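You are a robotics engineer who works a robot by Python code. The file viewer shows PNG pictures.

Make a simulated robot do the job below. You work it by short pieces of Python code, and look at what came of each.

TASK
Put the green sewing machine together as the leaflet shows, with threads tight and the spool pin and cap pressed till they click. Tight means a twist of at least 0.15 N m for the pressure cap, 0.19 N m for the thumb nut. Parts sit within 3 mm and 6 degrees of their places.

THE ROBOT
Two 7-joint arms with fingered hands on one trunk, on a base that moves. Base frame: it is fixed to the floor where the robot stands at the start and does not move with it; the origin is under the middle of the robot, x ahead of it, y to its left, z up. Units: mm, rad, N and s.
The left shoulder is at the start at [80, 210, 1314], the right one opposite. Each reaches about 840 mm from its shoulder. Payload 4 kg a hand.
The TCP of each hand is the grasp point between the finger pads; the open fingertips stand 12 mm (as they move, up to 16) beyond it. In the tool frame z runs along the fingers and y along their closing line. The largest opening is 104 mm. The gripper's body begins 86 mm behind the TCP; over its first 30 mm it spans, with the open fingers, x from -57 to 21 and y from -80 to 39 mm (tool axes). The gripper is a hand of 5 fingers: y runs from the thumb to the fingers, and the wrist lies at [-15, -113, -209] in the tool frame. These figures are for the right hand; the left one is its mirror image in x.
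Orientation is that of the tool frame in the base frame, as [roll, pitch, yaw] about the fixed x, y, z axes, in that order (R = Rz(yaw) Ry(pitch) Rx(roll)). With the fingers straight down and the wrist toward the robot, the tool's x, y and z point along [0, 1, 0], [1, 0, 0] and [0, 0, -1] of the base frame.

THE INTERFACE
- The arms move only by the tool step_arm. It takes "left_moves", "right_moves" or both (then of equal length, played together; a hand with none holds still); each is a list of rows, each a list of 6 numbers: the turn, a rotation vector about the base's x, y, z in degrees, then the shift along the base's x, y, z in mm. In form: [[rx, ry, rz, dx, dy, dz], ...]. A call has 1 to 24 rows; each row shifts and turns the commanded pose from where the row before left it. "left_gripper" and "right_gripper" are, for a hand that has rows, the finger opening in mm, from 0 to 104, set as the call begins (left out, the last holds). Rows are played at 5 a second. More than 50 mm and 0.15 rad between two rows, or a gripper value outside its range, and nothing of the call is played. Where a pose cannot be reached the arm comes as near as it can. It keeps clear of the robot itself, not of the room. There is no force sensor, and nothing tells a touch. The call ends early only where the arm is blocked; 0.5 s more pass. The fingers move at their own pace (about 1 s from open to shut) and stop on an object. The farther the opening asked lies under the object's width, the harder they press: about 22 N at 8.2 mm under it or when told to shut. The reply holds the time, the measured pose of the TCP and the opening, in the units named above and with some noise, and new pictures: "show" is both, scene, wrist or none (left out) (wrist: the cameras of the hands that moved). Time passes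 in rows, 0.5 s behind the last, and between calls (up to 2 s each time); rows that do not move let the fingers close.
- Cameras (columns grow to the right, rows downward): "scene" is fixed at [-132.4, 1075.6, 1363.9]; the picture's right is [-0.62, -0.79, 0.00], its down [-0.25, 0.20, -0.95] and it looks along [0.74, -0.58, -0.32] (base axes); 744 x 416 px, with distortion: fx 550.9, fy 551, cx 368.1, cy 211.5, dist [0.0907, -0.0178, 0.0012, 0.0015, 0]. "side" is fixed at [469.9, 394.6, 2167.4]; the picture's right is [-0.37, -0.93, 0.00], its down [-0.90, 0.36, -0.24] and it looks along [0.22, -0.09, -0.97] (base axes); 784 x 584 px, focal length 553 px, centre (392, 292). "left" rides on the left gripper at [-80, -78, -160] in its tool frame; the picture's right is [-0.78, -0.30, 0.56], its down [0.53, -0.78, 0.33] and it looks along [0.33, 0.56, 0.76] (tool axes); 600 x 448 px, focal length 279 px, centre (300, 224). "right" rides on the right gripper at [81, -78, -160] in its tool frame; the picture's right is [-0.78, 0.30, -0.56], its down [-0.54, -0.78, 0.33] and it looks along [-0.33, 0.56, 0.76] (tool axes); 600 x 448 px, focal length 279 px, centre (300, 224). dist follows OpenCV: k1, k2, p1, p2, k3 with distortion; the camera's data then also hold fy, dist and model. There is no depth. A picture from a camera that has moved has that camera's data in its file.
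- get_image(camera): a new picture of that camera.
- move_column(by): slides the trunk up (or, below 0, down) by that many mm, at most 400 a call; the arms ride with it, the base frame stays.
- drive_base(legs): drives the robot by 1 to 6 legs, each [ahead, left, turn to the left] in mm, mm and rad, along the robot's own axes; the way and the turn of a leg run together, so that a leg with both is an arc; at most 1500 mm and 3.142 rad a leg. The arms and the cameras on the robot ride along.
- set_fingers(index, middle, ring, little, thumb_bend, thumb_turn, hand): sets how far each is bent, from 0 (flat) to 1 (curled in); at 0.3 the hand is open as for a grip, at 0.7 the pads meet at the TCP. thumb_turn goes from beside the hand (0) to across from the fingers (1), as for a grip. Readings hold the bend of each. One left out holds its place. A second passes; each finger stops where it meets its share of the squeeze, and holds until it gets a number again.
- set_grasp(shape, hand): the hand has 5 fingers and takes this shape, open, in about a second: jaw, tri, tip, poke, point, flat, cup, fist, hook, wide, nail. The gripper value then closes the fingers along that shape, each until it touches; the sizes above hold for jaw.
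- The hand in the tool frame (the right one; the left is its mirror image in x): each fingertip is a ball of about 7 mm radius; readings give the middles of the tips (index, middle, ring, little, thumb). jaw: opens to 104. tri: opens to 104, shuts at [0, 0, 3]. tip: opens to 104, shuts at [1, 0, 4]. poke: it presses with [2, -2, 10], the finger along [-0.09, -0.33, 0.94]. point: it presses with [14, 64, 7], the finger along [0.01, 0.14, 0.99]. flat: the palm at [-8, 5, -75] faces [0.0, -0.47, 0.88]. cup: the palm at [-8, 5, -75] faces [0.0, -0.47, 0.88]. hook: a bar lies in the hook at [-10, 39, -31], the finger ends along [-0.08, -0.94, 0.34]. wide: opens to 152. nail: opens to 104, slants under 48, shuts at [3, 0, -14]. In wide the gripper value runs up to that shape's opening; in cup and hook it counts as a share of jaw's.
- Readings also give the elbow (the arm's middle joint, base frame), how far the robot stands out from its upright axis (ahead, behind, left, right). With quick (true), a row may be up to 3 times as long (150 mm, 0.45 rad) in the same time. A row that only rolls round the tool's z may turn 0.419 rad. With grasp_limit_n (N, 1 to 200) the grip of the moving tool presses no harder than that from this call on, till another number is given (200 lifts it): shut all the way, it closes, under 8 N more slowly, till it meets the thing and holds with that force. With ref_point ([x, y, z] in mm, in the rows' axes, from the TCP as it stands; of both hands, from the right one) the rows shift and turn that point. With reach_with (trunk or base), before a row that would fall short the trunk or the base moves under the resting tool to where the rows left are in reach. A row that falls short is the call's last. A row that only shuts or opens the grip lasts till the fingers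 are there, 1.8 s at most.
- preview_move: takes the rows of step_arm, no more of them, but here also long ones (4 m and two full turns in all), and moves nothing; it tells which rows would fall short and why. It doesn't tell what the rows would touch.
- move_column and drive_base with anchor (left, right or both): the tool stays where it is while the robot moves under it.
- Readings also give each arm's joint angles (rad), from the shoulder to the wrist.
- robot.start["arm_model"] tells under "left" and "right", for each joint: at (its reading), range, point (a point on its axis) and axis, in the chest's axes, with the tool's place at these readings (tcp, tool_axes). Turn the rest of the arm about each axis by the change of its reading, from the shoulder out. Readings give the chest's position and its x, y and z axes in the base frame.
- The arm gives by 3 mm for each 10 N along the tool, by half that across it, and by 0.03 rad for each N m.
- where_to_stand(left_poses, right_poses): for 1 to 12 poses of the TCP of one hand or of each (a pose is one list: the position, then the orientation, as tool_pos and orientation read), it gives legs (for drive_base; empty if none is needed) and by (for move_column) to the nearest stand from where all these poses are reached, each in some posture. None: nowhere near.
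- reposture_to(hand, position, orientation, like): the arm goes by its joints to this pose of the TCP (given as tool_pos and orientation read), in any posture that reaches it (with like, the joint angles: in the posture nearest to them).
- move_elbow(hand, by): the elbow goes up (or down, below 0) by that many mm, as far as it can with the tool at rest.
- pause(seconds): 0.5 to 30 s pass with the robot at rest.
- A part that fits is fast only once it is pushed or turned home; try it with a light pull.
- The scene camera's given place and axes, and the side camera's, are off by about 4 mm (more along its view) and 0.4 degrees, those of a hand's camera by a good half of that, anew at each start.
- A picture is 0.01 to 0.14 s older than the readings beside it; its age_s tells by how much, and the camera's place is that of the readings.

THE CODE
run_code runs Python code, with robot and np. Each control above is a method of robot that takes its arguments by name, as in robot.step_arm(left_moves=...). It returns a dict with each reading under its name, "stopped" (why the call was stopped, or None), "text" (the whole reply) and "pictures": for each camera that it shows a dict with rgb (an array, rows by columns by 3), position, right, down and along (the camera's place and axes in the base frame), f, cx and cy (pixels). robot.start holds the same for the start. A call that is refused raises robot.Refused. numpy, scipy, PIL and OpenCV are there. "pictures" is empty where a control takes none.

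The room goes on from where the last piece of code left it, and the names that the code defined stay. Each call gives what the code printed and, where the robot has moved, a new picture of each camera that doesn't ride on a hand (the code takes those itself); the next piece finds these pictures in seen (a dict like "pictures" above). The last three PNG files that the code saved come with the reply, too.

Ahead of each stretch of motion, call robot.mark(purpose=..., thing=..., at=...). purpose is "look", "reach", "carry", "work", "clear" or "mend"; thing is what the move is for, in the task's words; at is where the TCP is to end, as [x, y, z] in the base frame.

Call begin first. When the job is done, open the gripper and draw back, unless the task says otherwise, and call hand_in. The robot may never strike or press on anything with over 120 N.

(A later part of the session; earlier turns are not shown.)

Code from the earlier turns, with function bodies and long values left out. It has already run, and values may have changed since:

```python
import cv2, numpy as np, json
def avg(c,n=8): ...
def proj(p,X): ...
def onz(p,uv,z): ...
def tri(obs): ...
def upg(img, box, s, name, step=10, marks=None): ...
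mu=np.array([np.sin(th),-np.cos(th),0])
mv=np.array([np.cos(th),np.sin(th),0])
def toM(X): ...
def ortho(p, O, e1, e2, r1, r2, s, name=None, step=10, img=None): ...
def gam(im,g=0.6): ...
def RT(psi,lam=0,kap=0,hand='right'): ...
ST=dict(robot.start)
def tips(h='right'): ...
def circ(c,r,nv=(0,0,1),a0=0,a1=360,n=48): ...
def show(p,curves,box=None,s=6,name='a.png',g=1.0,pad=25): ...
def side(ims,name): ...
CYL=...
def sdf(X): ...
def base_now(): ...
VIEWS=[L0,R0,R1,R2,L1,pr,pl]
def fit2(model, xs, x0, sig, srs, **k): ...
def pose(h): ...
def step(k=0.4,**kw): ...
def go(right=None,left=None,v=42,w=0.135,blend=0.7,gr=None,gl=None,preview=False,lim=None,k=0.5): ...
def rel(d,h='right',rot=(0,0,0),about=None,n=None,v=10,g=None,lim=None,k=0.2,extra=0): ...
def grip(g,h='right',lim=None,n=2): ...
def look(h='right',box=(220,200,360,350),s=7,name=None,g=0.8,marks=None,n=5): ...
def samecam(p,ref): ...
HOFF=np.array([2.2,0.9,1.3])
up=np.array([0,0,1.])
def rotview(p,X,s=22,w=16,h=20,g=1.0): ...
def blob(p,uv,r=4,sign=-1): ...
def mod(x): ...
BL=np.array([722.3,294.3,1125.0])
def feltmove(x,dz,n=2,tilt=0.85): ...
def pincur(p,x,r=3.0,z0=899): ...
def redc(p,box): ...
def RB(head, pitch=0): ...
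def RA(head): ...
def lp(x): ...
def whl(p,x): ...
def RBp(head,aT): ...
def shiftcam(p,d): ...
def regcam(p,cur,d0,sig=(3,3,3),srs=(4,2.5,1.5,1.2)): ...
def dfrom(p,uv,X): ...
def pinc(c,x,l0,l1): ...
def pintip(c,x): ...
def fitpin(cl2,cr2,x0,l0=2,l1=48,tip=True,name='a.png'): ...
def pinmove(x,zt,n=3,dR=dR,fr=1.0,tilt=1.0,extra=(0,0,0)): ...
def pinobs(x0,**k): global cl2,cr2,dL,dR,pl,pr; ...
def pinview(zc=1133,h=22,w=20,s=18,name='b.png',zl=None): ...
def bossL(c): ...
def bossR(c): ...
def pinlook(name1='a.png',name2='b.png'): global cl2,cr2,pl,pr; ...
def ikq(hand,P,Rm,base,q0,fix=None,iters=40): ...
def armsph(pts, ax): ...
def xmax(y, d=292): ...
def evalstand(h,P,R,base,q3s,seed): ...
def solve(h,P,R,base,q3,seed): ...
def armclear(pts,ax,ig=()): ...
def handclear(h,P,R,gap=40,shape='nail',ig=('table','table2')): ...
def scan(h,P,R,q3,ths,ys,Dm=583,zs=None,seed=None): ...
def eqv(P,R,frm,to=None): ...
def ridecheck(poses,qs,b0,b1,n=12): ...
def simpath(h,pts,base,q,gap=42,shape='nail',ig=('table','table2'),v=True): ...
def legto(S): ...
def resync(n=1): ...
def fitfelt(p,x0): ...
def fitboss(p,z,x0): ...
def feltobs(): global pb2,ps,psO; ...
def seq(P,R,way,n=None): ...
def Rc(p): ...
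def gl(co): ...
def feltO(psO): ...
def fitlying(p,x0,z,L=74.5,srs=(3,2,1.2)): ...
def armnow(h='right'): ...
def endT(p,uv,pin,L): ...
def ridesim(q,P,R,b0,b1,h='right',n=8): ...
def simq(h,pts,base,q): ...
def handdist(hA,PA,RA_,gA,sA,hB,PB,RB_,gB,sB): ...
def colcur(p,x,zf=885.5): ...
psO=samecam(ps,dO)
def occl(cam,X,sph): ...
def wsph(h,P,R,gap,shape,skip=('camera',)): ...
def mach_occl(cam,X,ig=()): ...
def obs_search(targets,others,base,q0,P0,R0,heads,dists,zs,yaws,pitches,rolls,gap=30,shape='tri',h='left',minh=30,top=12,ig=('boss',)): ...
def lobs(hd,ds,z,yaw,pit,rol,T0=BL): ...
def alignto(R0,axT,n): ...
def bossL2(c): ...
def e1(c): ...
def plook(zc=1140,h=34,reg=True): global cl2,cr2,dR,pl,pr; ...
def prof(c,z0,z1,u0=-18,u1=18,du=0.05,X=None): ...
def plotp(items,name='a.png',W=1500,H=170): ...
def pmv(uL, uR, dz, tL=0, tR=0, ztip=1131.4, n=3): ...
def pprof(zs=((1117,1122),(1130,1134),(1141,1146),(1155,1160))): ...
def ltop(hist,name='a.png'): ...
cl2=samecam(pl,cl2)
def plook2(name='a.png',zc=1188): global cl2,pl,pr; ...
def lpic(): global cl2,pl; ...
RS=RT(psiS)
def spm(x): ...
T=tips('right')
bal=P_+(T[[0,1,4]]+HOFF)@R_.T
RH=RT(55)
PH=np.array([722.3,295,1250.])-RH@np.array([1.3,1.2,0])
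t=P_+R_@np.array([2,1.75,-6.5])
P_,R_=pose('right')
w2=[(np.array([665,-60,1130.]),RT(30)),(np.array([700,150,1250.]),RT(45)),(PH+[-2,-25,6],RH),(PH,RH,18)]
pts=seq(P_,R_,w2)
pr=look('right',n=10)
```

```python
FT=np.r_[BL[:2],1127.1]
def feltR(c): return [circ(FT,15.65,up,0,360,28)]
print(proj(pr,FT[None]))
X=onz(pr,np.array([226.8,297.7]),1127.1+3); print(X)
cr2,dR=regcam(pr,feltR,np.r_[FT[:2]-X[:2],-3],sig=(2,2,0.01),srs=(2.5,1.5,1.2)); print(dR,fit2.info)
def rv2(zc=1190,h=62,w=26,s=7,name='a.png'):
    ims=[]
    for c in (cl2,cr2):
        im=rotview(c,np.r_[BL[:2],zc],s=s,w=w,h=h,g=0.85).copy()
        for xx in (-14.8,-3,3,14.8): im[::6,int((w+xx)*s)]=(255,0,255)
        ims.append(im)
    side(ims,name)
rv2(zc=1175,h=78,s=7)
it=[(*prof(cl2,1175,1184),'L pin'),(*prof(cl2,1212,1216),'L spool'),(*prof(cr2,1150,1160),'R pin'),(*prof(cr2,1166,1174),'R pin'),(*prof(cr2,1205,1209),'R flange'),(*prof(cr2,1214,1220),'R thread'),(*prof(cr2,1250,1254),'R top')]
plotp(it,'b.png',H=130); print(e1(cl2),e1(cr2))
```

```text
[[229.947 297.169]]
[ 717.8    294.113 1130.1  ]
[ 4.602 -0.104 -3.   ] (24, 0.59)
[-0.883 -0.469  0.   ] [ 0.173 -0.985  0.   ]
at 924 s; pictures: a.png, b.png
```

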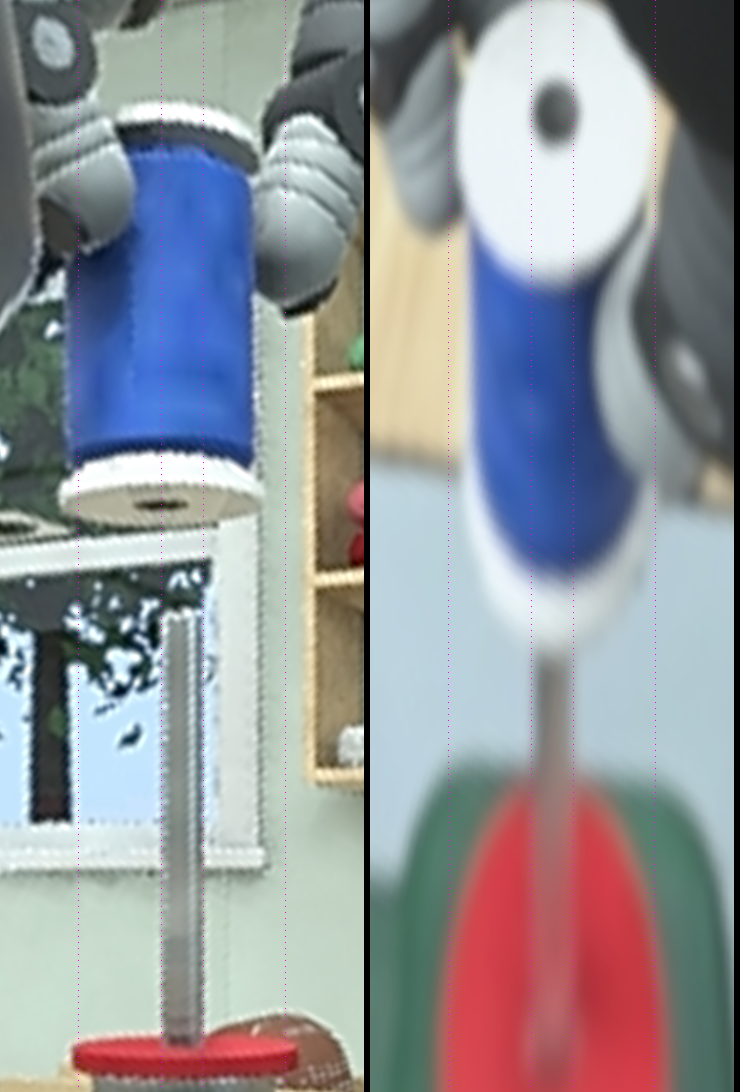

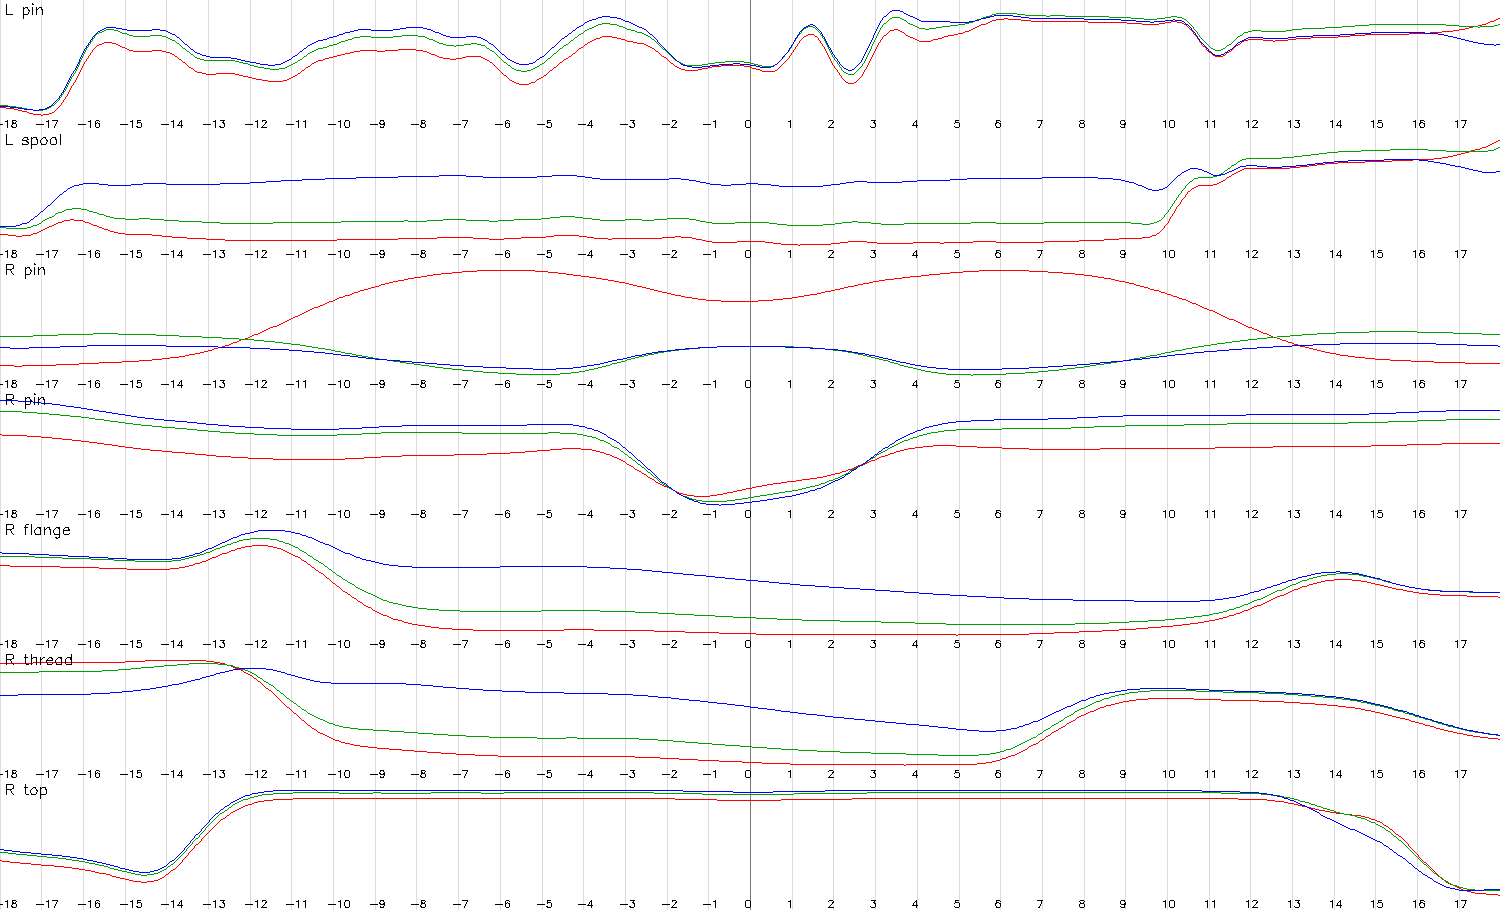

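```python
def rreg():
    global pr,cr2,dR
    pr=look('right',n=10); cr2,dR=regcam(pr,feltR,dR,sig=(2,2,0.01),srs=(2.5,1.5,1.2)); print(dR.round(2),fit2.info)
pmv(3.0,-1.1,-13,1.1,0.8,ztip=1204.4,n=3)
lpic(); rreg(); rv2(zc=1180,h=55,s=9)
it=[(*prof(cl2,1172,1180),'L pin'),(*prof(cl2,1191,1192.5),'L flange'),(*prof(cl2,1201,1206),'L thread'),(*prof(cr2,1140,1150),'R pin'),(*prof(cr2,1158,1164),'R pin'),(*prof(cr2,1190,1195),'R flange'),(*prof(cr2,1238,1242),'R top')]
plotp(it,'b.png',H=130)
```

```text
shift [ -3.65   0.48 -13.  ] tip from tcp [ -4.6   1.2 -43.1]
est [ 718.1  292.9 1237.5] dev [ 0.6  0.4 -0.5] [-0.12  0.11  0.18] gap 20.6
[ 3.23 -0.08 -3.  ] (21, 0.37)
at 925 s; pictures: scene, side, a.png, b.png
```

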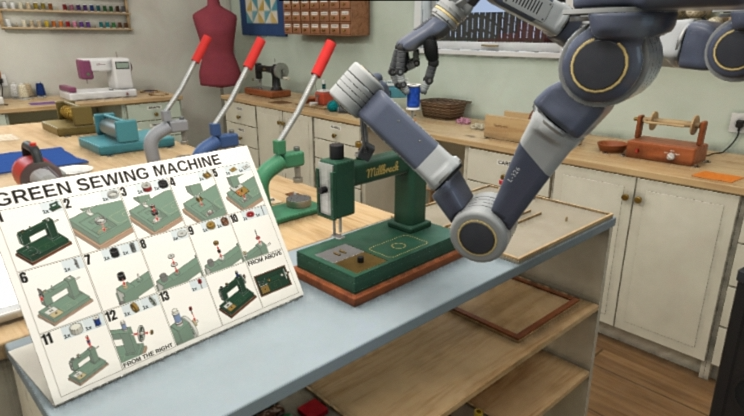

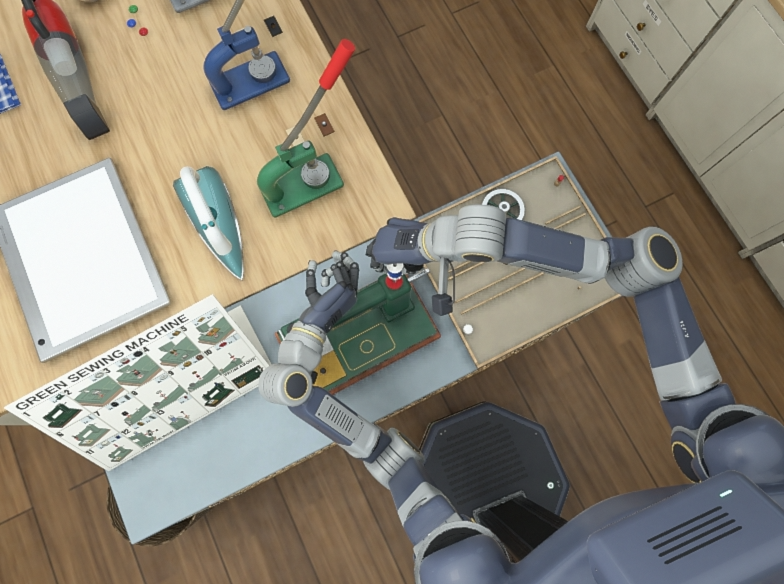

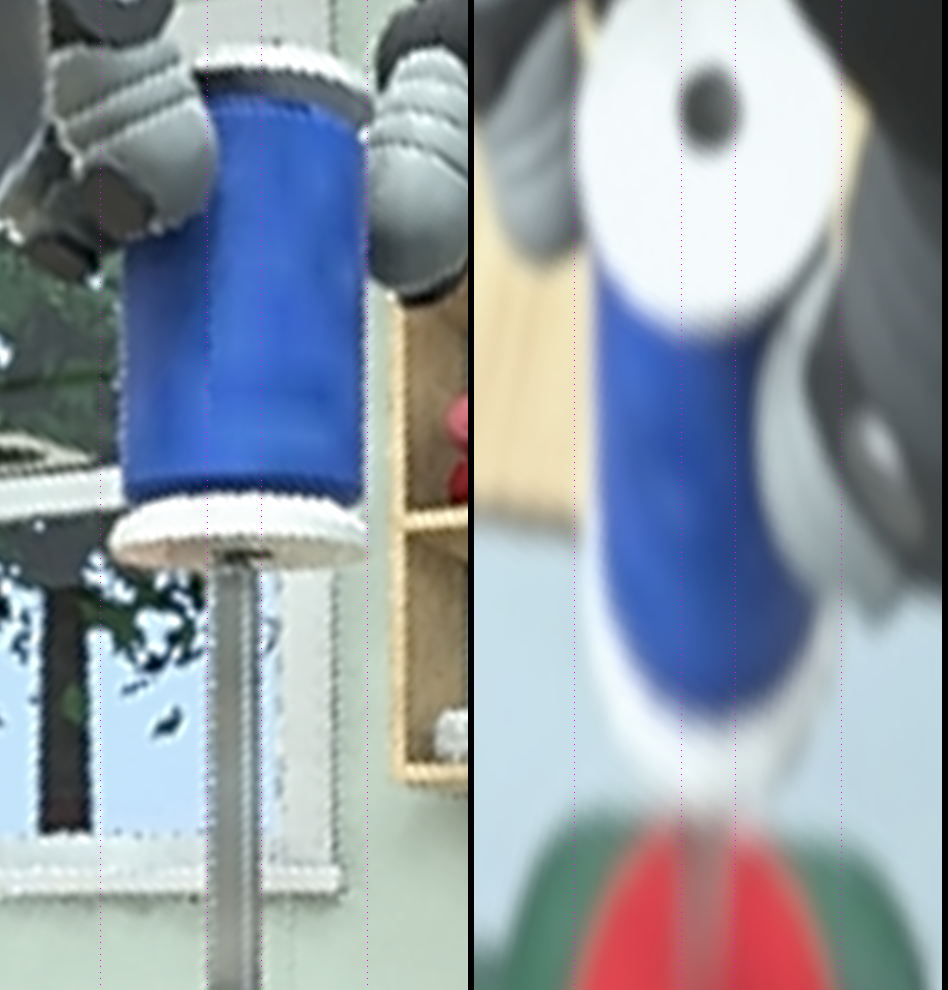

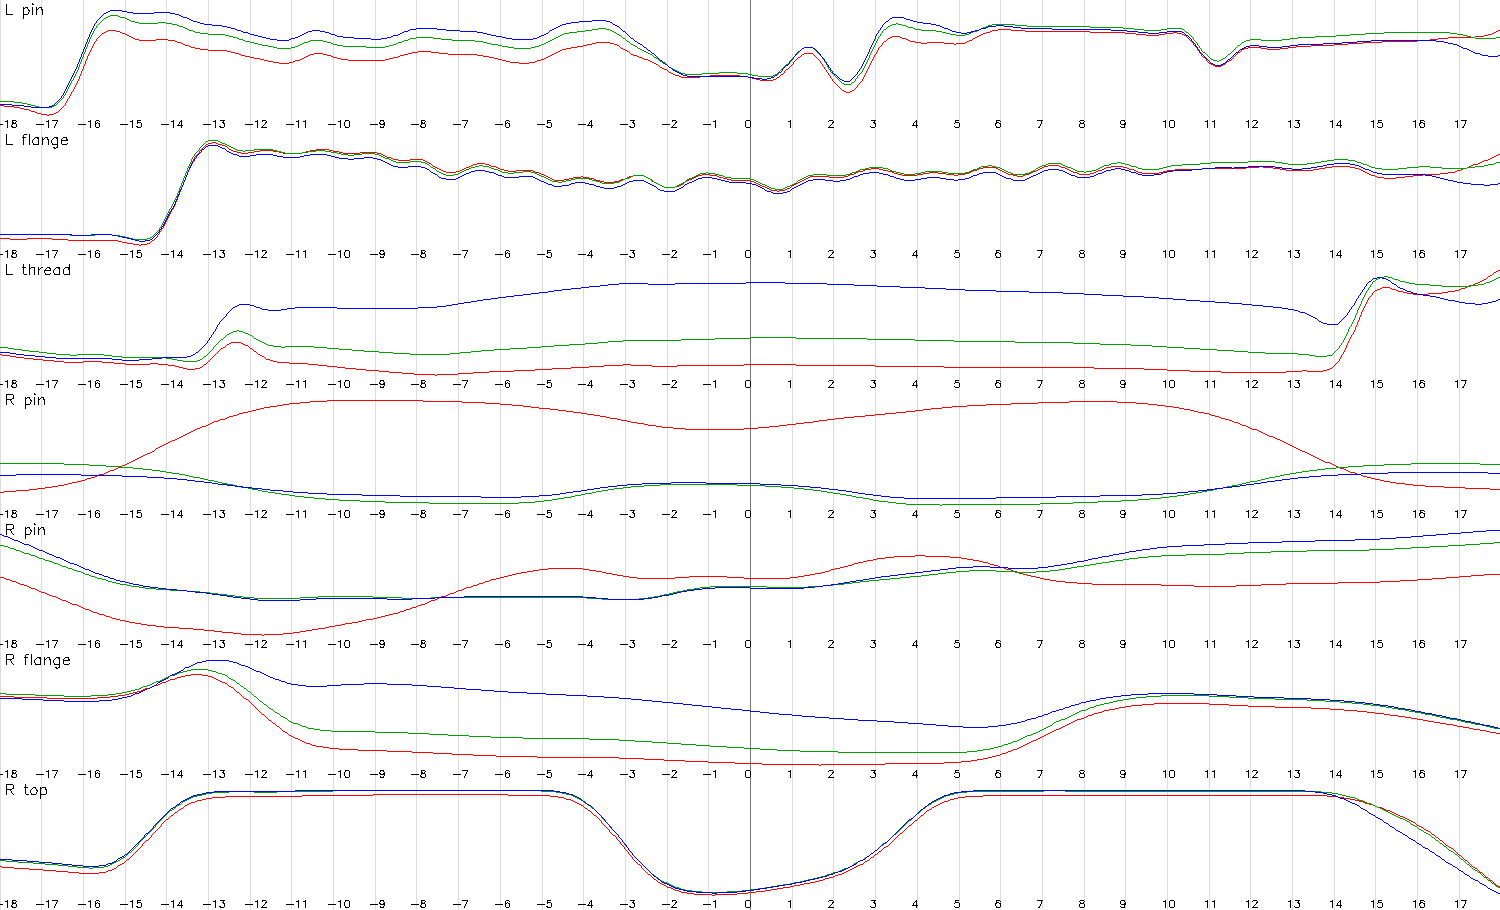

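```python
A2=np.array([e1(cl2)[:2],e1(cr2)[:2]]); d=np.linalg.solve(A2,[-0.7,-0.2]); print(d)
r=step(k=0,right_moves=[[0,0,0,float(d[0]),float(d[1]),-0.3],[0,0,0,0,0,-0.7],[0,0,0,0,0,-1.5],[0,0,0,0,0,-1.5],[0,0,0,0,0,-2]]); print(step.dev,r['right_finger_gap'])
lpic(); rreg(); rv2(zc=1180,h=55,s=9)
```

```text
[0.622 0.321]
[ 0.92  -0.358 -0.813] 21.2
[ 3.9  -0.39 -3.  ] (24, 0.32)
at 927 s; pictures: scene, side, a.png
```

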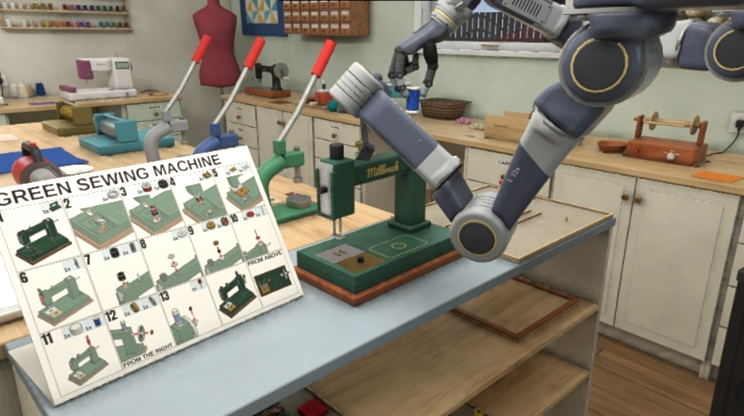

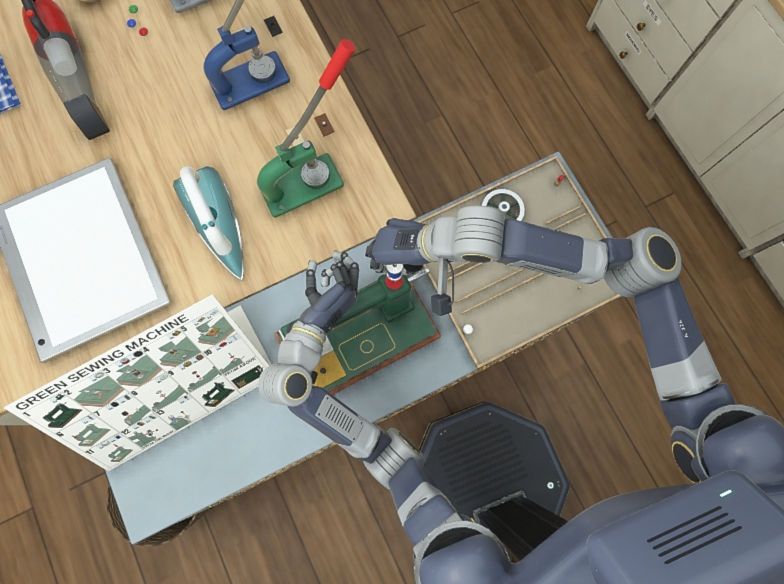

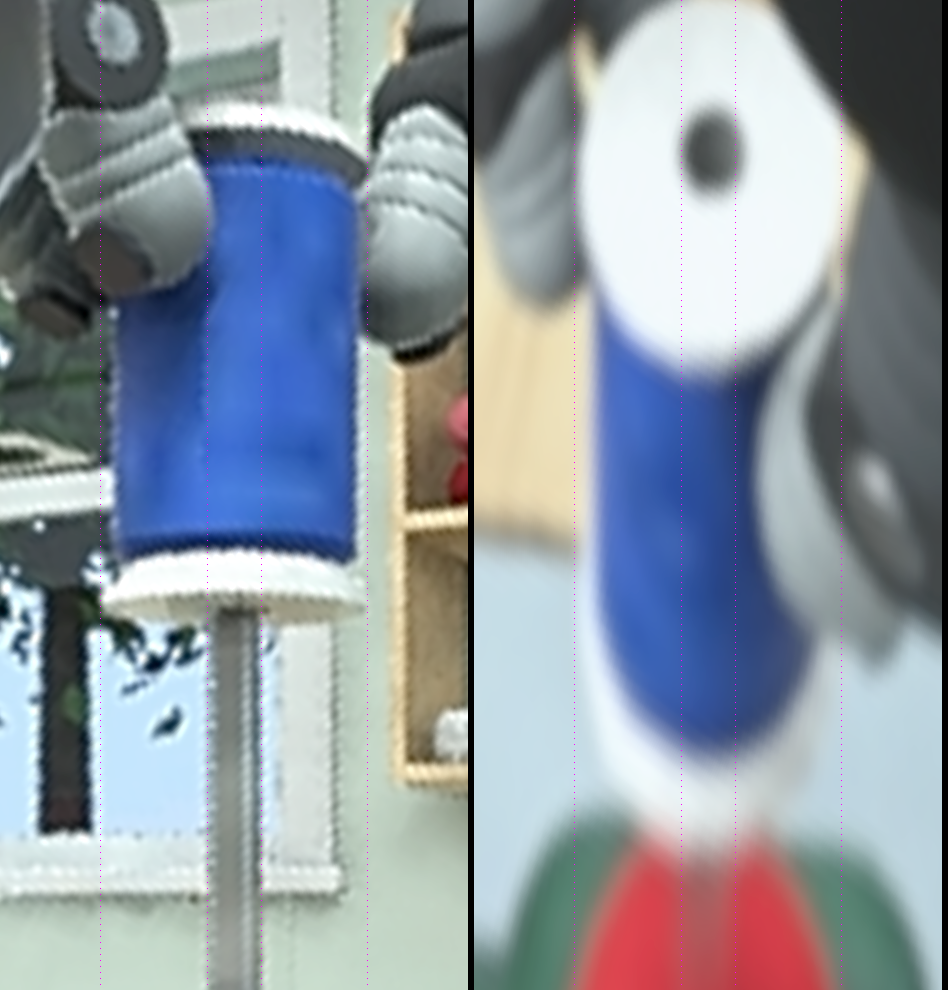

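```python
rel((0,0.2,-30),n=5,k=0); lpic(); c1=cl2
im1=rotview(cl2,np.r_[BL[:2],1160],s=9,w=30,h=55,g=0.85)
if step.dev[2]<2.5:
    rel((0,0,-24.5),n=4,k=0); lpic()
side([im1,rotview(cl2,np.r_[BL[:2],1160],s=9,w=30,h=55,g=0.85)],'a.png')
```

```text
est [ 718.7  293.5 1201.5] dev [-0.1 -0.1  0.2] [-0.19  0.08  0.19] gap 21.2
est [ 718.7  293.5 1177. ] dev [ 0.8 -0.2 -0.8] [-0.21  0.14  0.27] gap 21.2
at 930 s; pictures: scene, side, a.png
```

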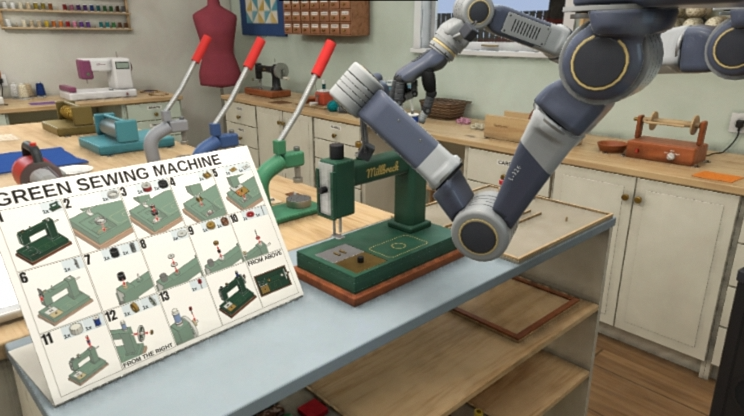

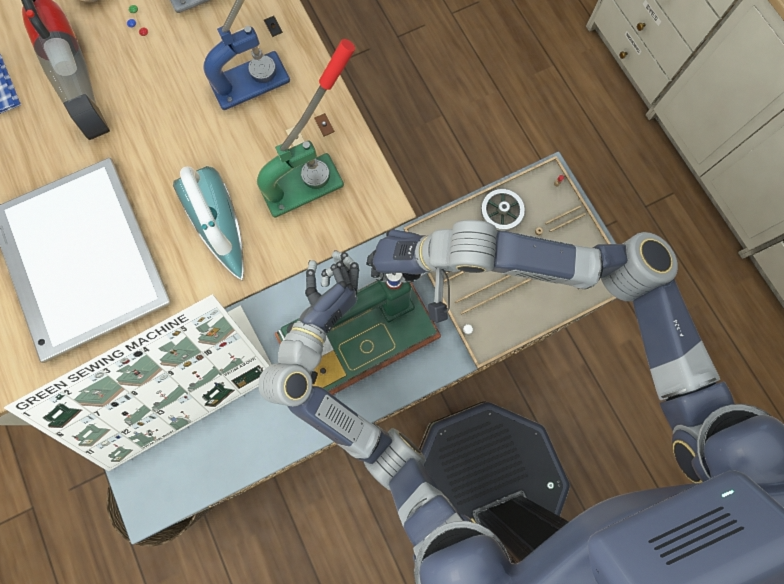

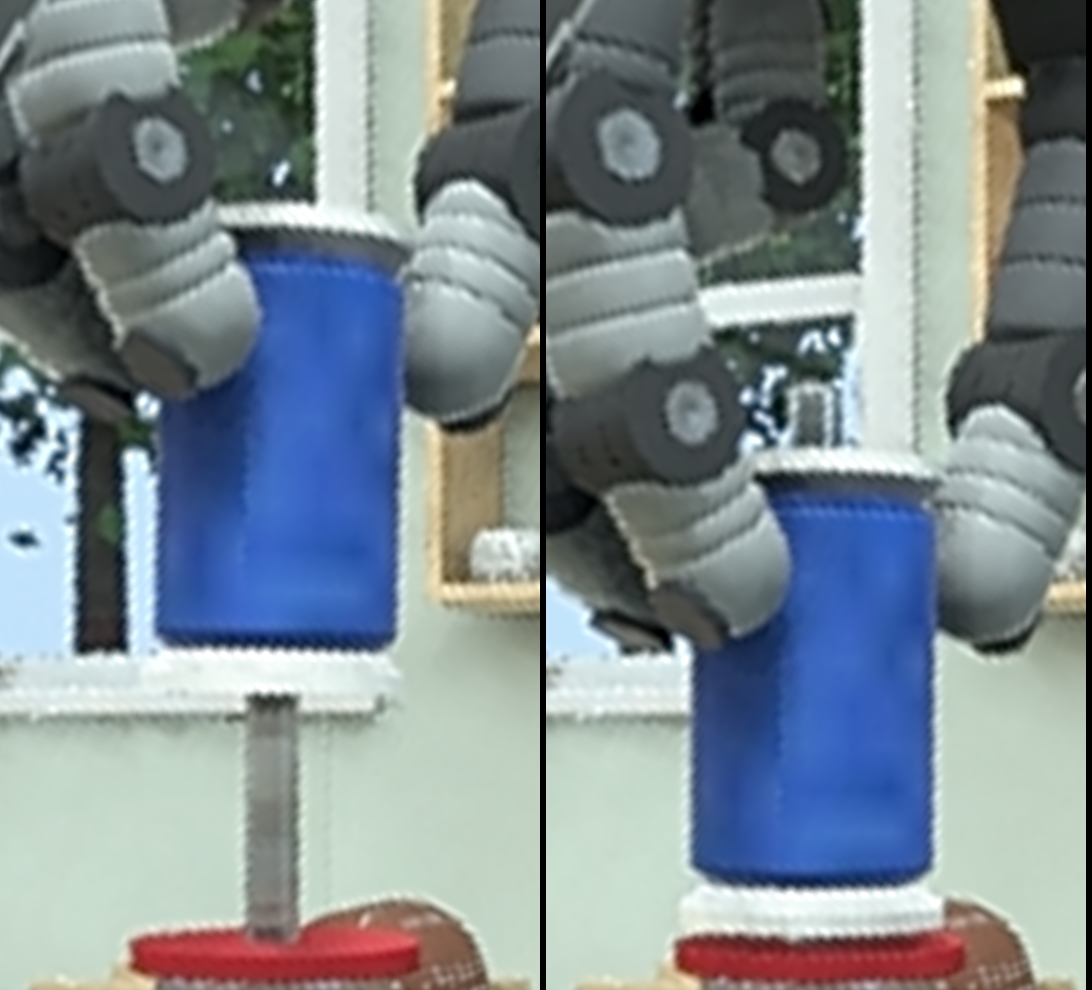

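```python
so=avg('side',10); c=samecam(so,psO); c['rgb']=so['rgb']
Xc=onz(psO,blob(so,(468,329),r=6,sign=1),896.5); print(Xc,toM(Xc))
ortho(c,np.r_[Xc[:2],889],-mu*0+mu,mv,(-40,40),(-50,50),8,'a.png')
CYL['spool']=(722.3,294.3,15,1127,1178); CYL['cap']=(Xc[0],Xc[1],11,885,896.5)
P_,R_=pose('right'); RC=RT(-2); PC=np.array([Xc[0]-2,Xc[1],901.])-RC@np.array([1.5,1.2,0])
wC=[(P_+[0,0,44],R_,22),(np.array([660,200,1215.]),RT(35)),(PC+[5,-5,160],RT(8)),(PC+[0,0,45],RC)]
pts=seq(P_,R_,wC); q=simpath('right',pts[2:],base_now(),ST['right_joint angles'],gap=38,shape='tri',ig=()); print(len(pts),[handclear('right',P,R,38,'tri',())[0] for P,R in pts])
simpath('right',seq(*pts[-1],[(PC,RC)]),base_now(),q,gap=38,shape='tri',ig=('cap','table'))
print(min(handdist('right',P,R,38,'tri','left',*pose('left'),30,'tri')[0] for P,R in pts))
```

```text
[609.085 155.242 896.5  ] [389.284 -24.44  896.5  ]
arm (152.2, 'j7', 'pin', 0) hand (16.5, 'index', 'pin', 0) ikerr 0.0002 margin 0.47 q [ 0.37  1.07 -1.83  1.8   0.37 -1.48  1.63] elb [ 497. -157. 1176.]
13 [3.0, 16.4, 16.5, 25.3, 54.3, 68.6, 76.1, 74.6, 74.5, 78.7, 86.5, 53.3, 38.6]
arm (122.8, 'j7', 'cap', 2) hand (57.3, 'index', 'bed', 2) ikerr 0.0 margin 0.55 q [ 0.37  1.   -1.91  1.71  0.29 -1.39  1.67] elb [ 489. -154. 1160.]
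(18.5, 'index', 'others')
at 930 s; pictures: a.png
```

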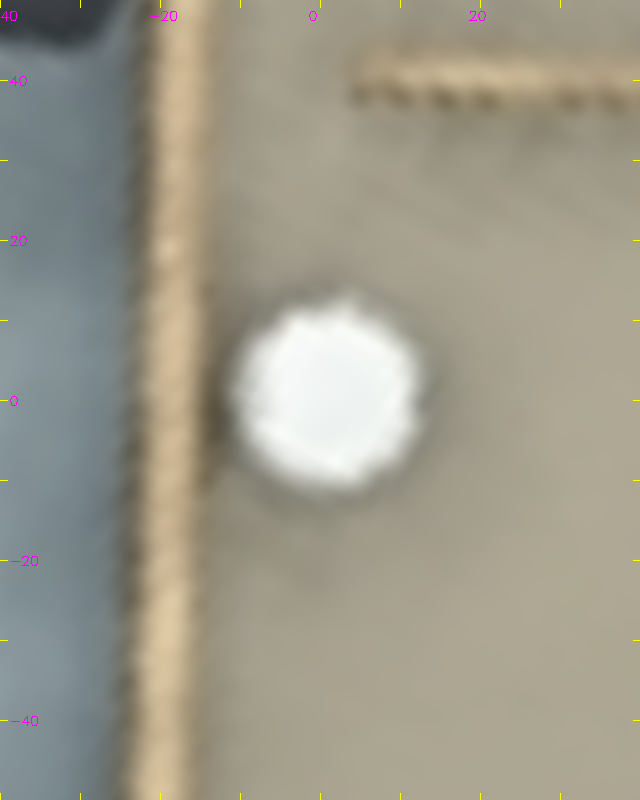

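```python
rel((0,0,-1.8),n=1,k=0)
robot.mark(purpose='clear',thing='spool',at=[718.7,293.5,1220])
grip(38,lim=200,n=1)
P_,R_=pose('right')
go(right=[(P_+[0,0,44],R_,22)],v=22,k=0) if False else None
robot.mark(purpose='reach',thing='white spool cap',at=[float(x) for x in PC])
go(right=wC,v=42,w=0.135,blend=0.6)
pr=look('right',n=10); lpic()
t=np.r_[Xc[0]-2,Xc[1],896.5]
side([show(pr,[circ(t,11,up,0,360,20),circ(t-11.5*up,11,up,0,360,20)],s=9,pad=30,name=None,g=1.3),rotview(cl2,np.r_[BL[:2],1150],s=9,w=30,h=40,g=0.85)],'a.png')
```

```text
est [ 718.7  293.5 1175.2] dev [ 0.3  0.5 -0.7] [-0.21  0.14  0.29] gap 21.2
gap 37.1 tips [8.5, 26.7, 3.4] [-0.1, -26.7, 3.2] dev [ 0.4  0.4 -0.6]
right n 13 at [605.6 155.1 944.7] err [-0.2  1.3 -1.3] [-0.15  0.2   0.31] gap 37.2 q [ 0.37  1.08 -1.83  1.82  0.38 -1.49  1.63] elb [ 496. -158. 1174.]
at 935 s; pictures: scene, side, a.png
```

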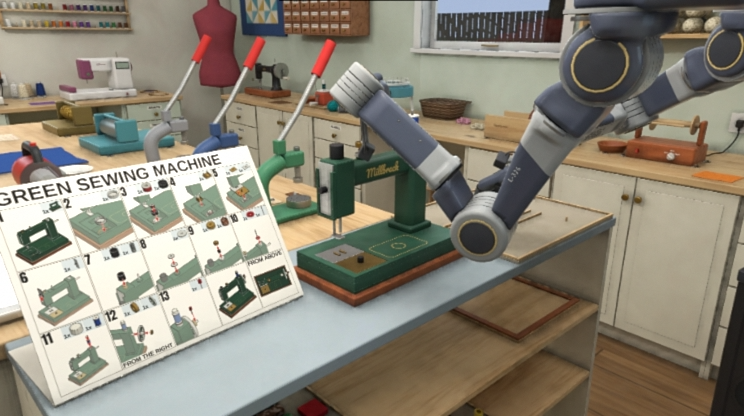

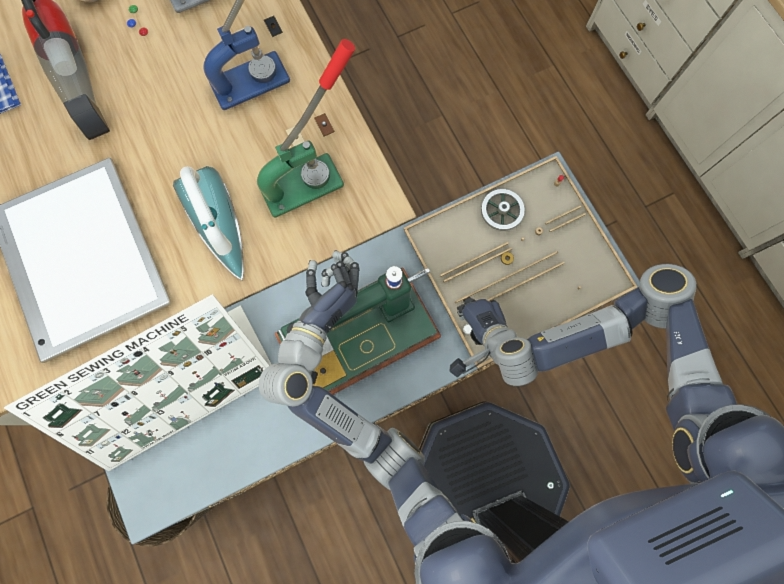

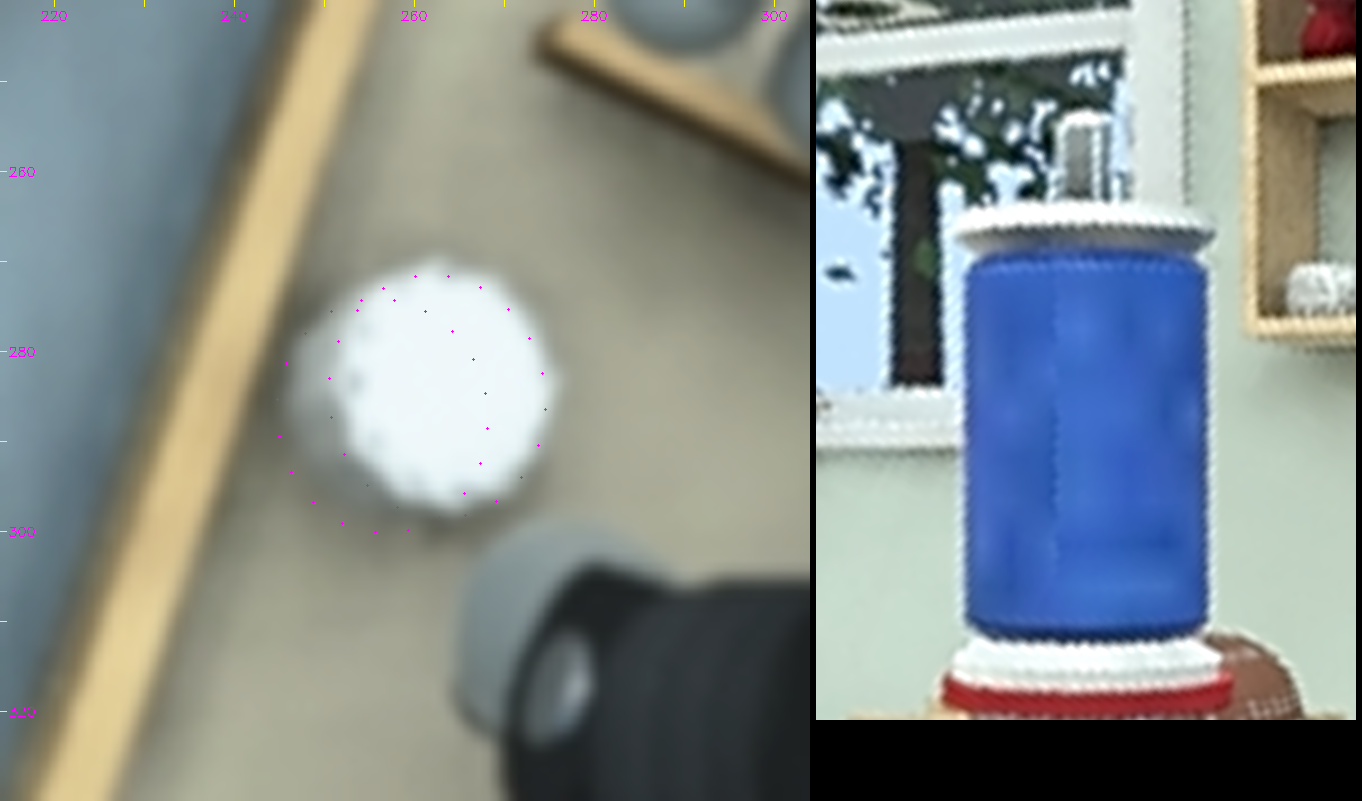

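```python
Xc2=onz(pr,np.array([263.7,283.8]),896.5); print(Xc2)
PC=np.r_[Xc2[:2],903.]-RC@np.array([1.5,1.0,0])
go(right=[(PC+[0,0,14],RC),(PC,RC,8)],v=16,gr=33,blend=0.8,k=0)
pr=look('right',n=10); P_,R_=pose('right'); T=tips('right'); bal=P_+(T[[0,1,4]]+HOFF)@R_.T; print(bal.round(1))
show(pr,[circ(Xc2,11,up,0,360,20),circ(Xc2-11.5*up,11,up,0,360,20),bal],s=10,pad=22,g=1.1);
```

```text
[608.169 154.845 896.5  ]
right n 6 at [608.5 153.3 902.6] err [ 1.4 -0.1 -0.4] [ 0.08  0.01 -0.15] gap 35.0 q [ 0.38  1.02 -1.91  1.73  0.3  -1.4   1.67] elb [ 490. -153. 1157.]
[[631.3 162.2 896.8]
 [632.5 146.2 897.6]
 [582.4 156.7 898.9]]
at 937 s; pictures: scene, side, a.png
```

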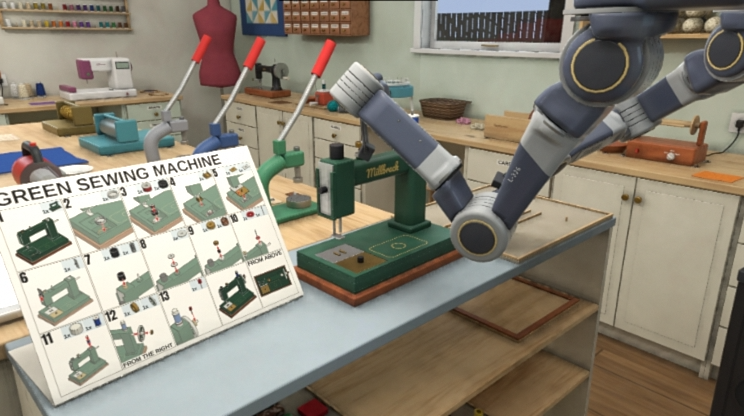

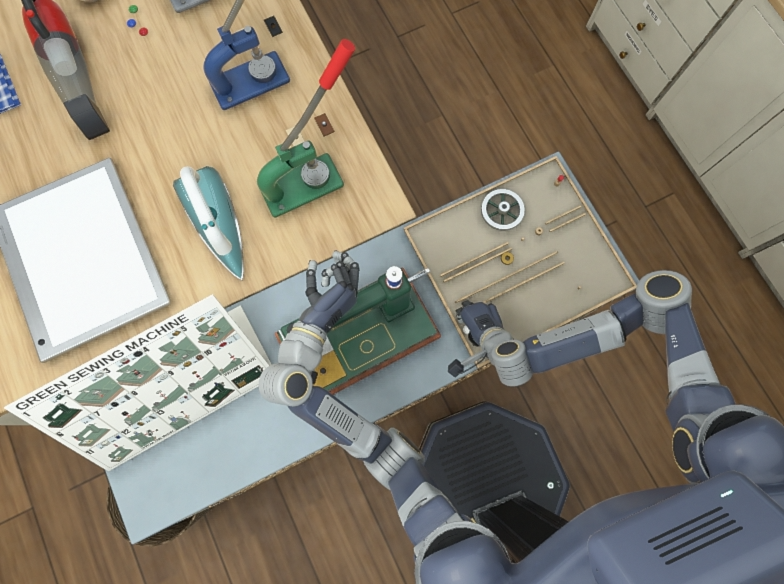

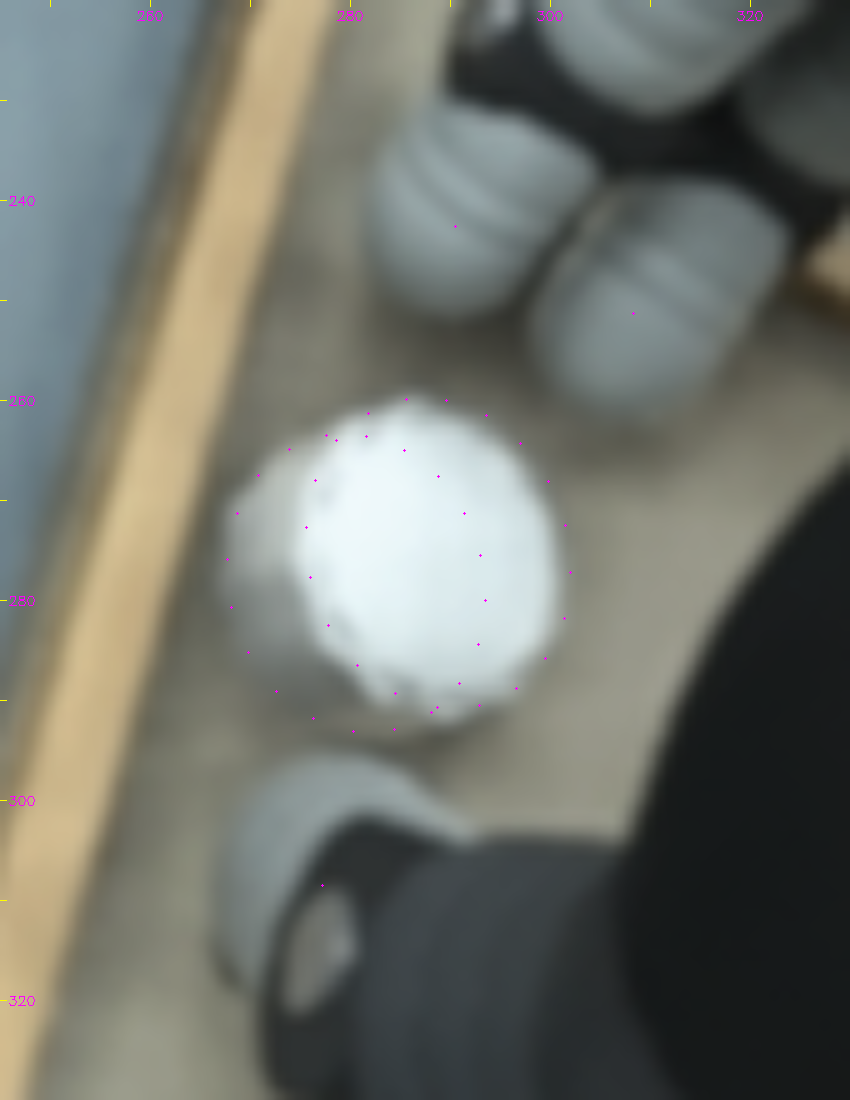

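```python
print(tri([(VIEWS[-2],np.array([263.7,283.8])),(VIEWS[-1],np.array([287.8,276.]))]))
rel((-0.3,0,-5.5),n=3,k=0)
pr=look('right',n=10); P_,R_=pose('right'); T=tips('right'); bal=P_+(T[[0,1,4]]+HOFF)@R_.T; print(bal.round(1))
show(pr,[circ(Xc2,11,up,0,360,20),circ(Xc2-11.5*up,11,up,0,360,20),bal],s=10,pad=22,g=1.1);
```

```text
(array([612.248, 150.246, 885.192]), [[0.1, 0.2], [-0.1, -0.2]])
est [606.8 153.4 897.5] dev [ 1.6 -1.1  2. ] [ 0.19 -0.13 -0.16] gap 35.1
[[631.  162.2 891.3]
 [630.8 145.9 891.9]
 [583.6 156.5 894.2]]
at 938 s; pictures: scene, side, a.png
```

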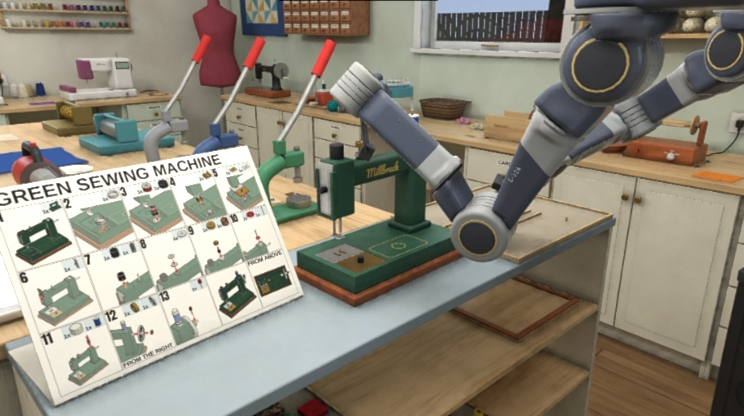

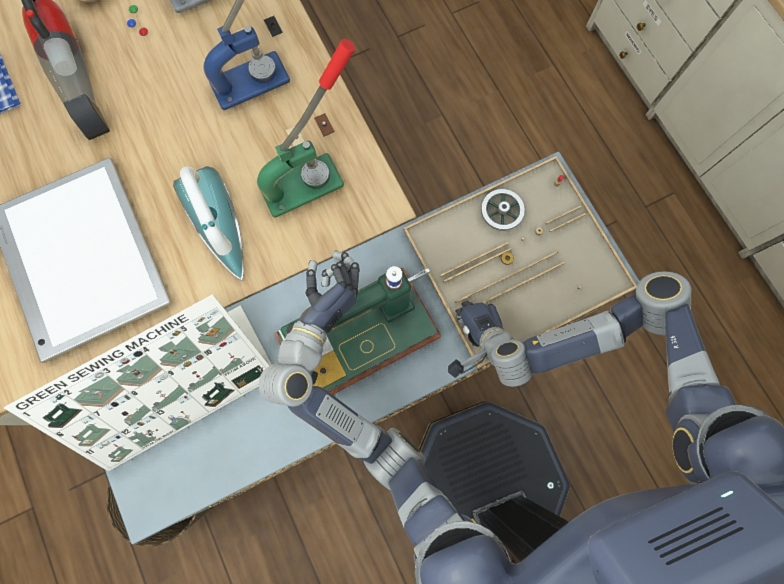

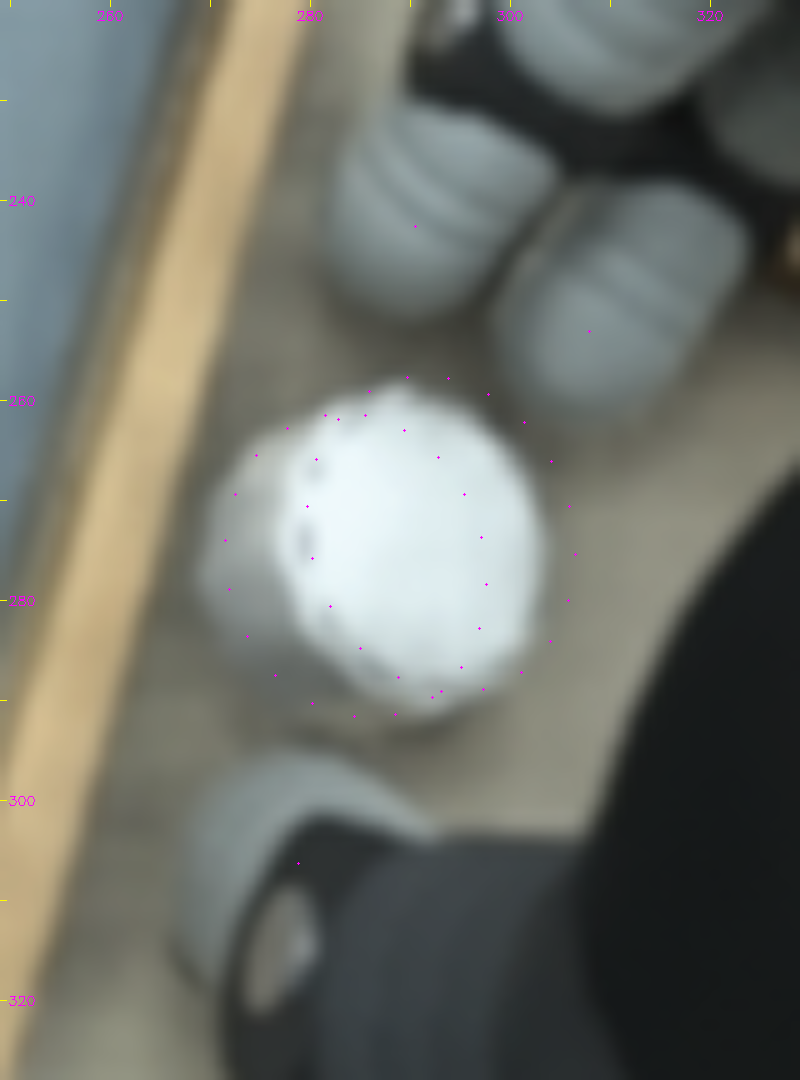

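```python
r=step(k=0,right_moves=[[0,0,0,-0.3,0.3,1.3]]+[[0]*6]*4,right_gripper=10,grasp_limit_n=10); print(step.dev,r['right_finger_gap'])
pr=look('right',n=10); P_,R_=pose('right'); T=tips('right'); bal=P_+(T[[0,1,4]]+HOFF)@R_.T; print(T[[0,1,4]]); prC0=pr
upg(gam(pr['rgb'],1.1),(255,230,325,325),10,'a.png');
```

```text
[ 1.107 -0.647  0.409] 19.4
[[  8.9  16.    3.5]
 [ -8.7  15.6   3.6]
 [  1.2 -12.2   1. ]]
at 939 s; pictures: scene, side, a.png
```

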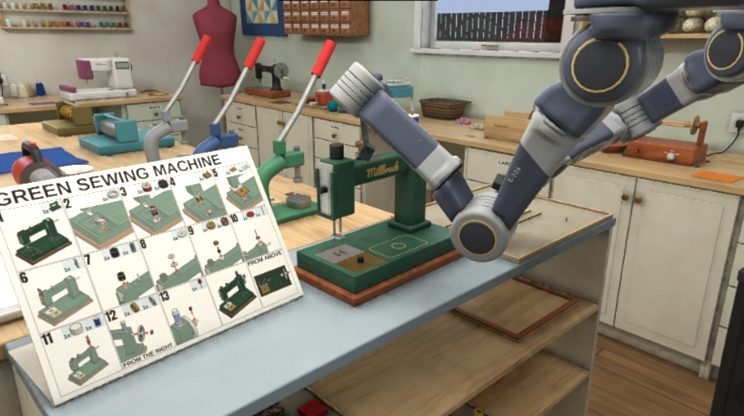

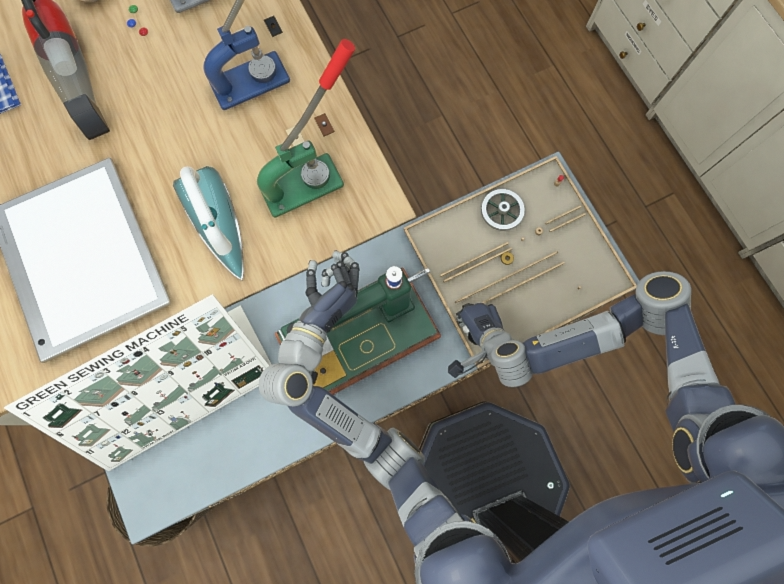

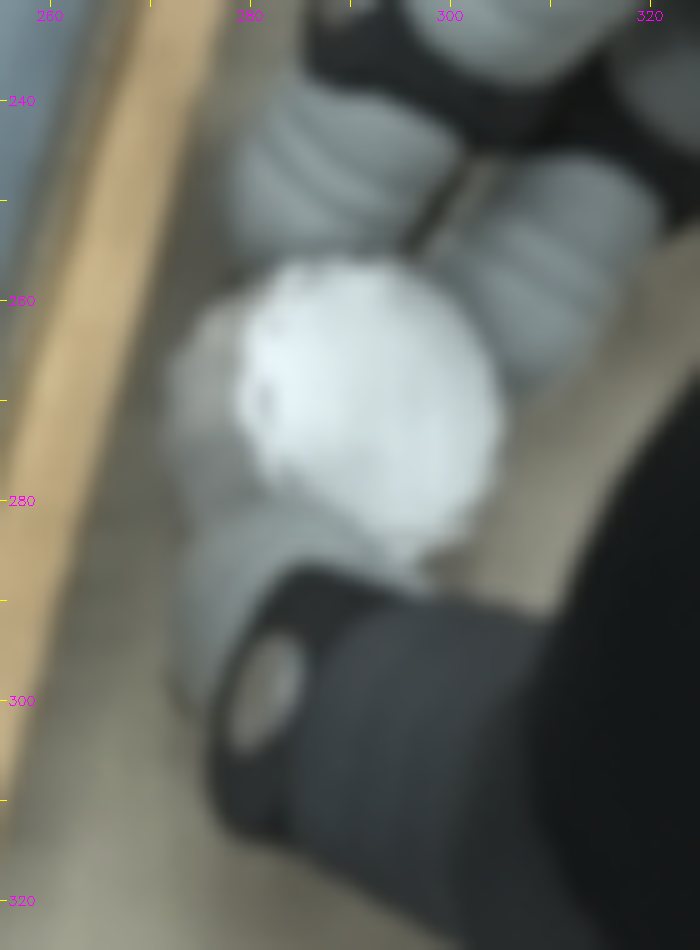

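```python
r=robot.get_image(camera='right'); print({k:r[k] for k in r if k.startswith('right_') and ('gap' in k or 'tips' in k or 'bend' in k)})
pr=look('right',n=10); sc=avg('scene',10); so=avg('side',10)
P_,R_=pose('right'); T=tips('right'); bal=P_+(T[[0,1,4]]+HOFF)@R_.T
side([upg(gam(pr['rgb'],1.2),(255,230,325,325),10,None,marks=proj(pr,bal)),upg(gam(so['rgb'],0.8),(448,305,492,350),16,None)],'a.png')
```

```text
{}
at 939 s; pictures: a.png
```

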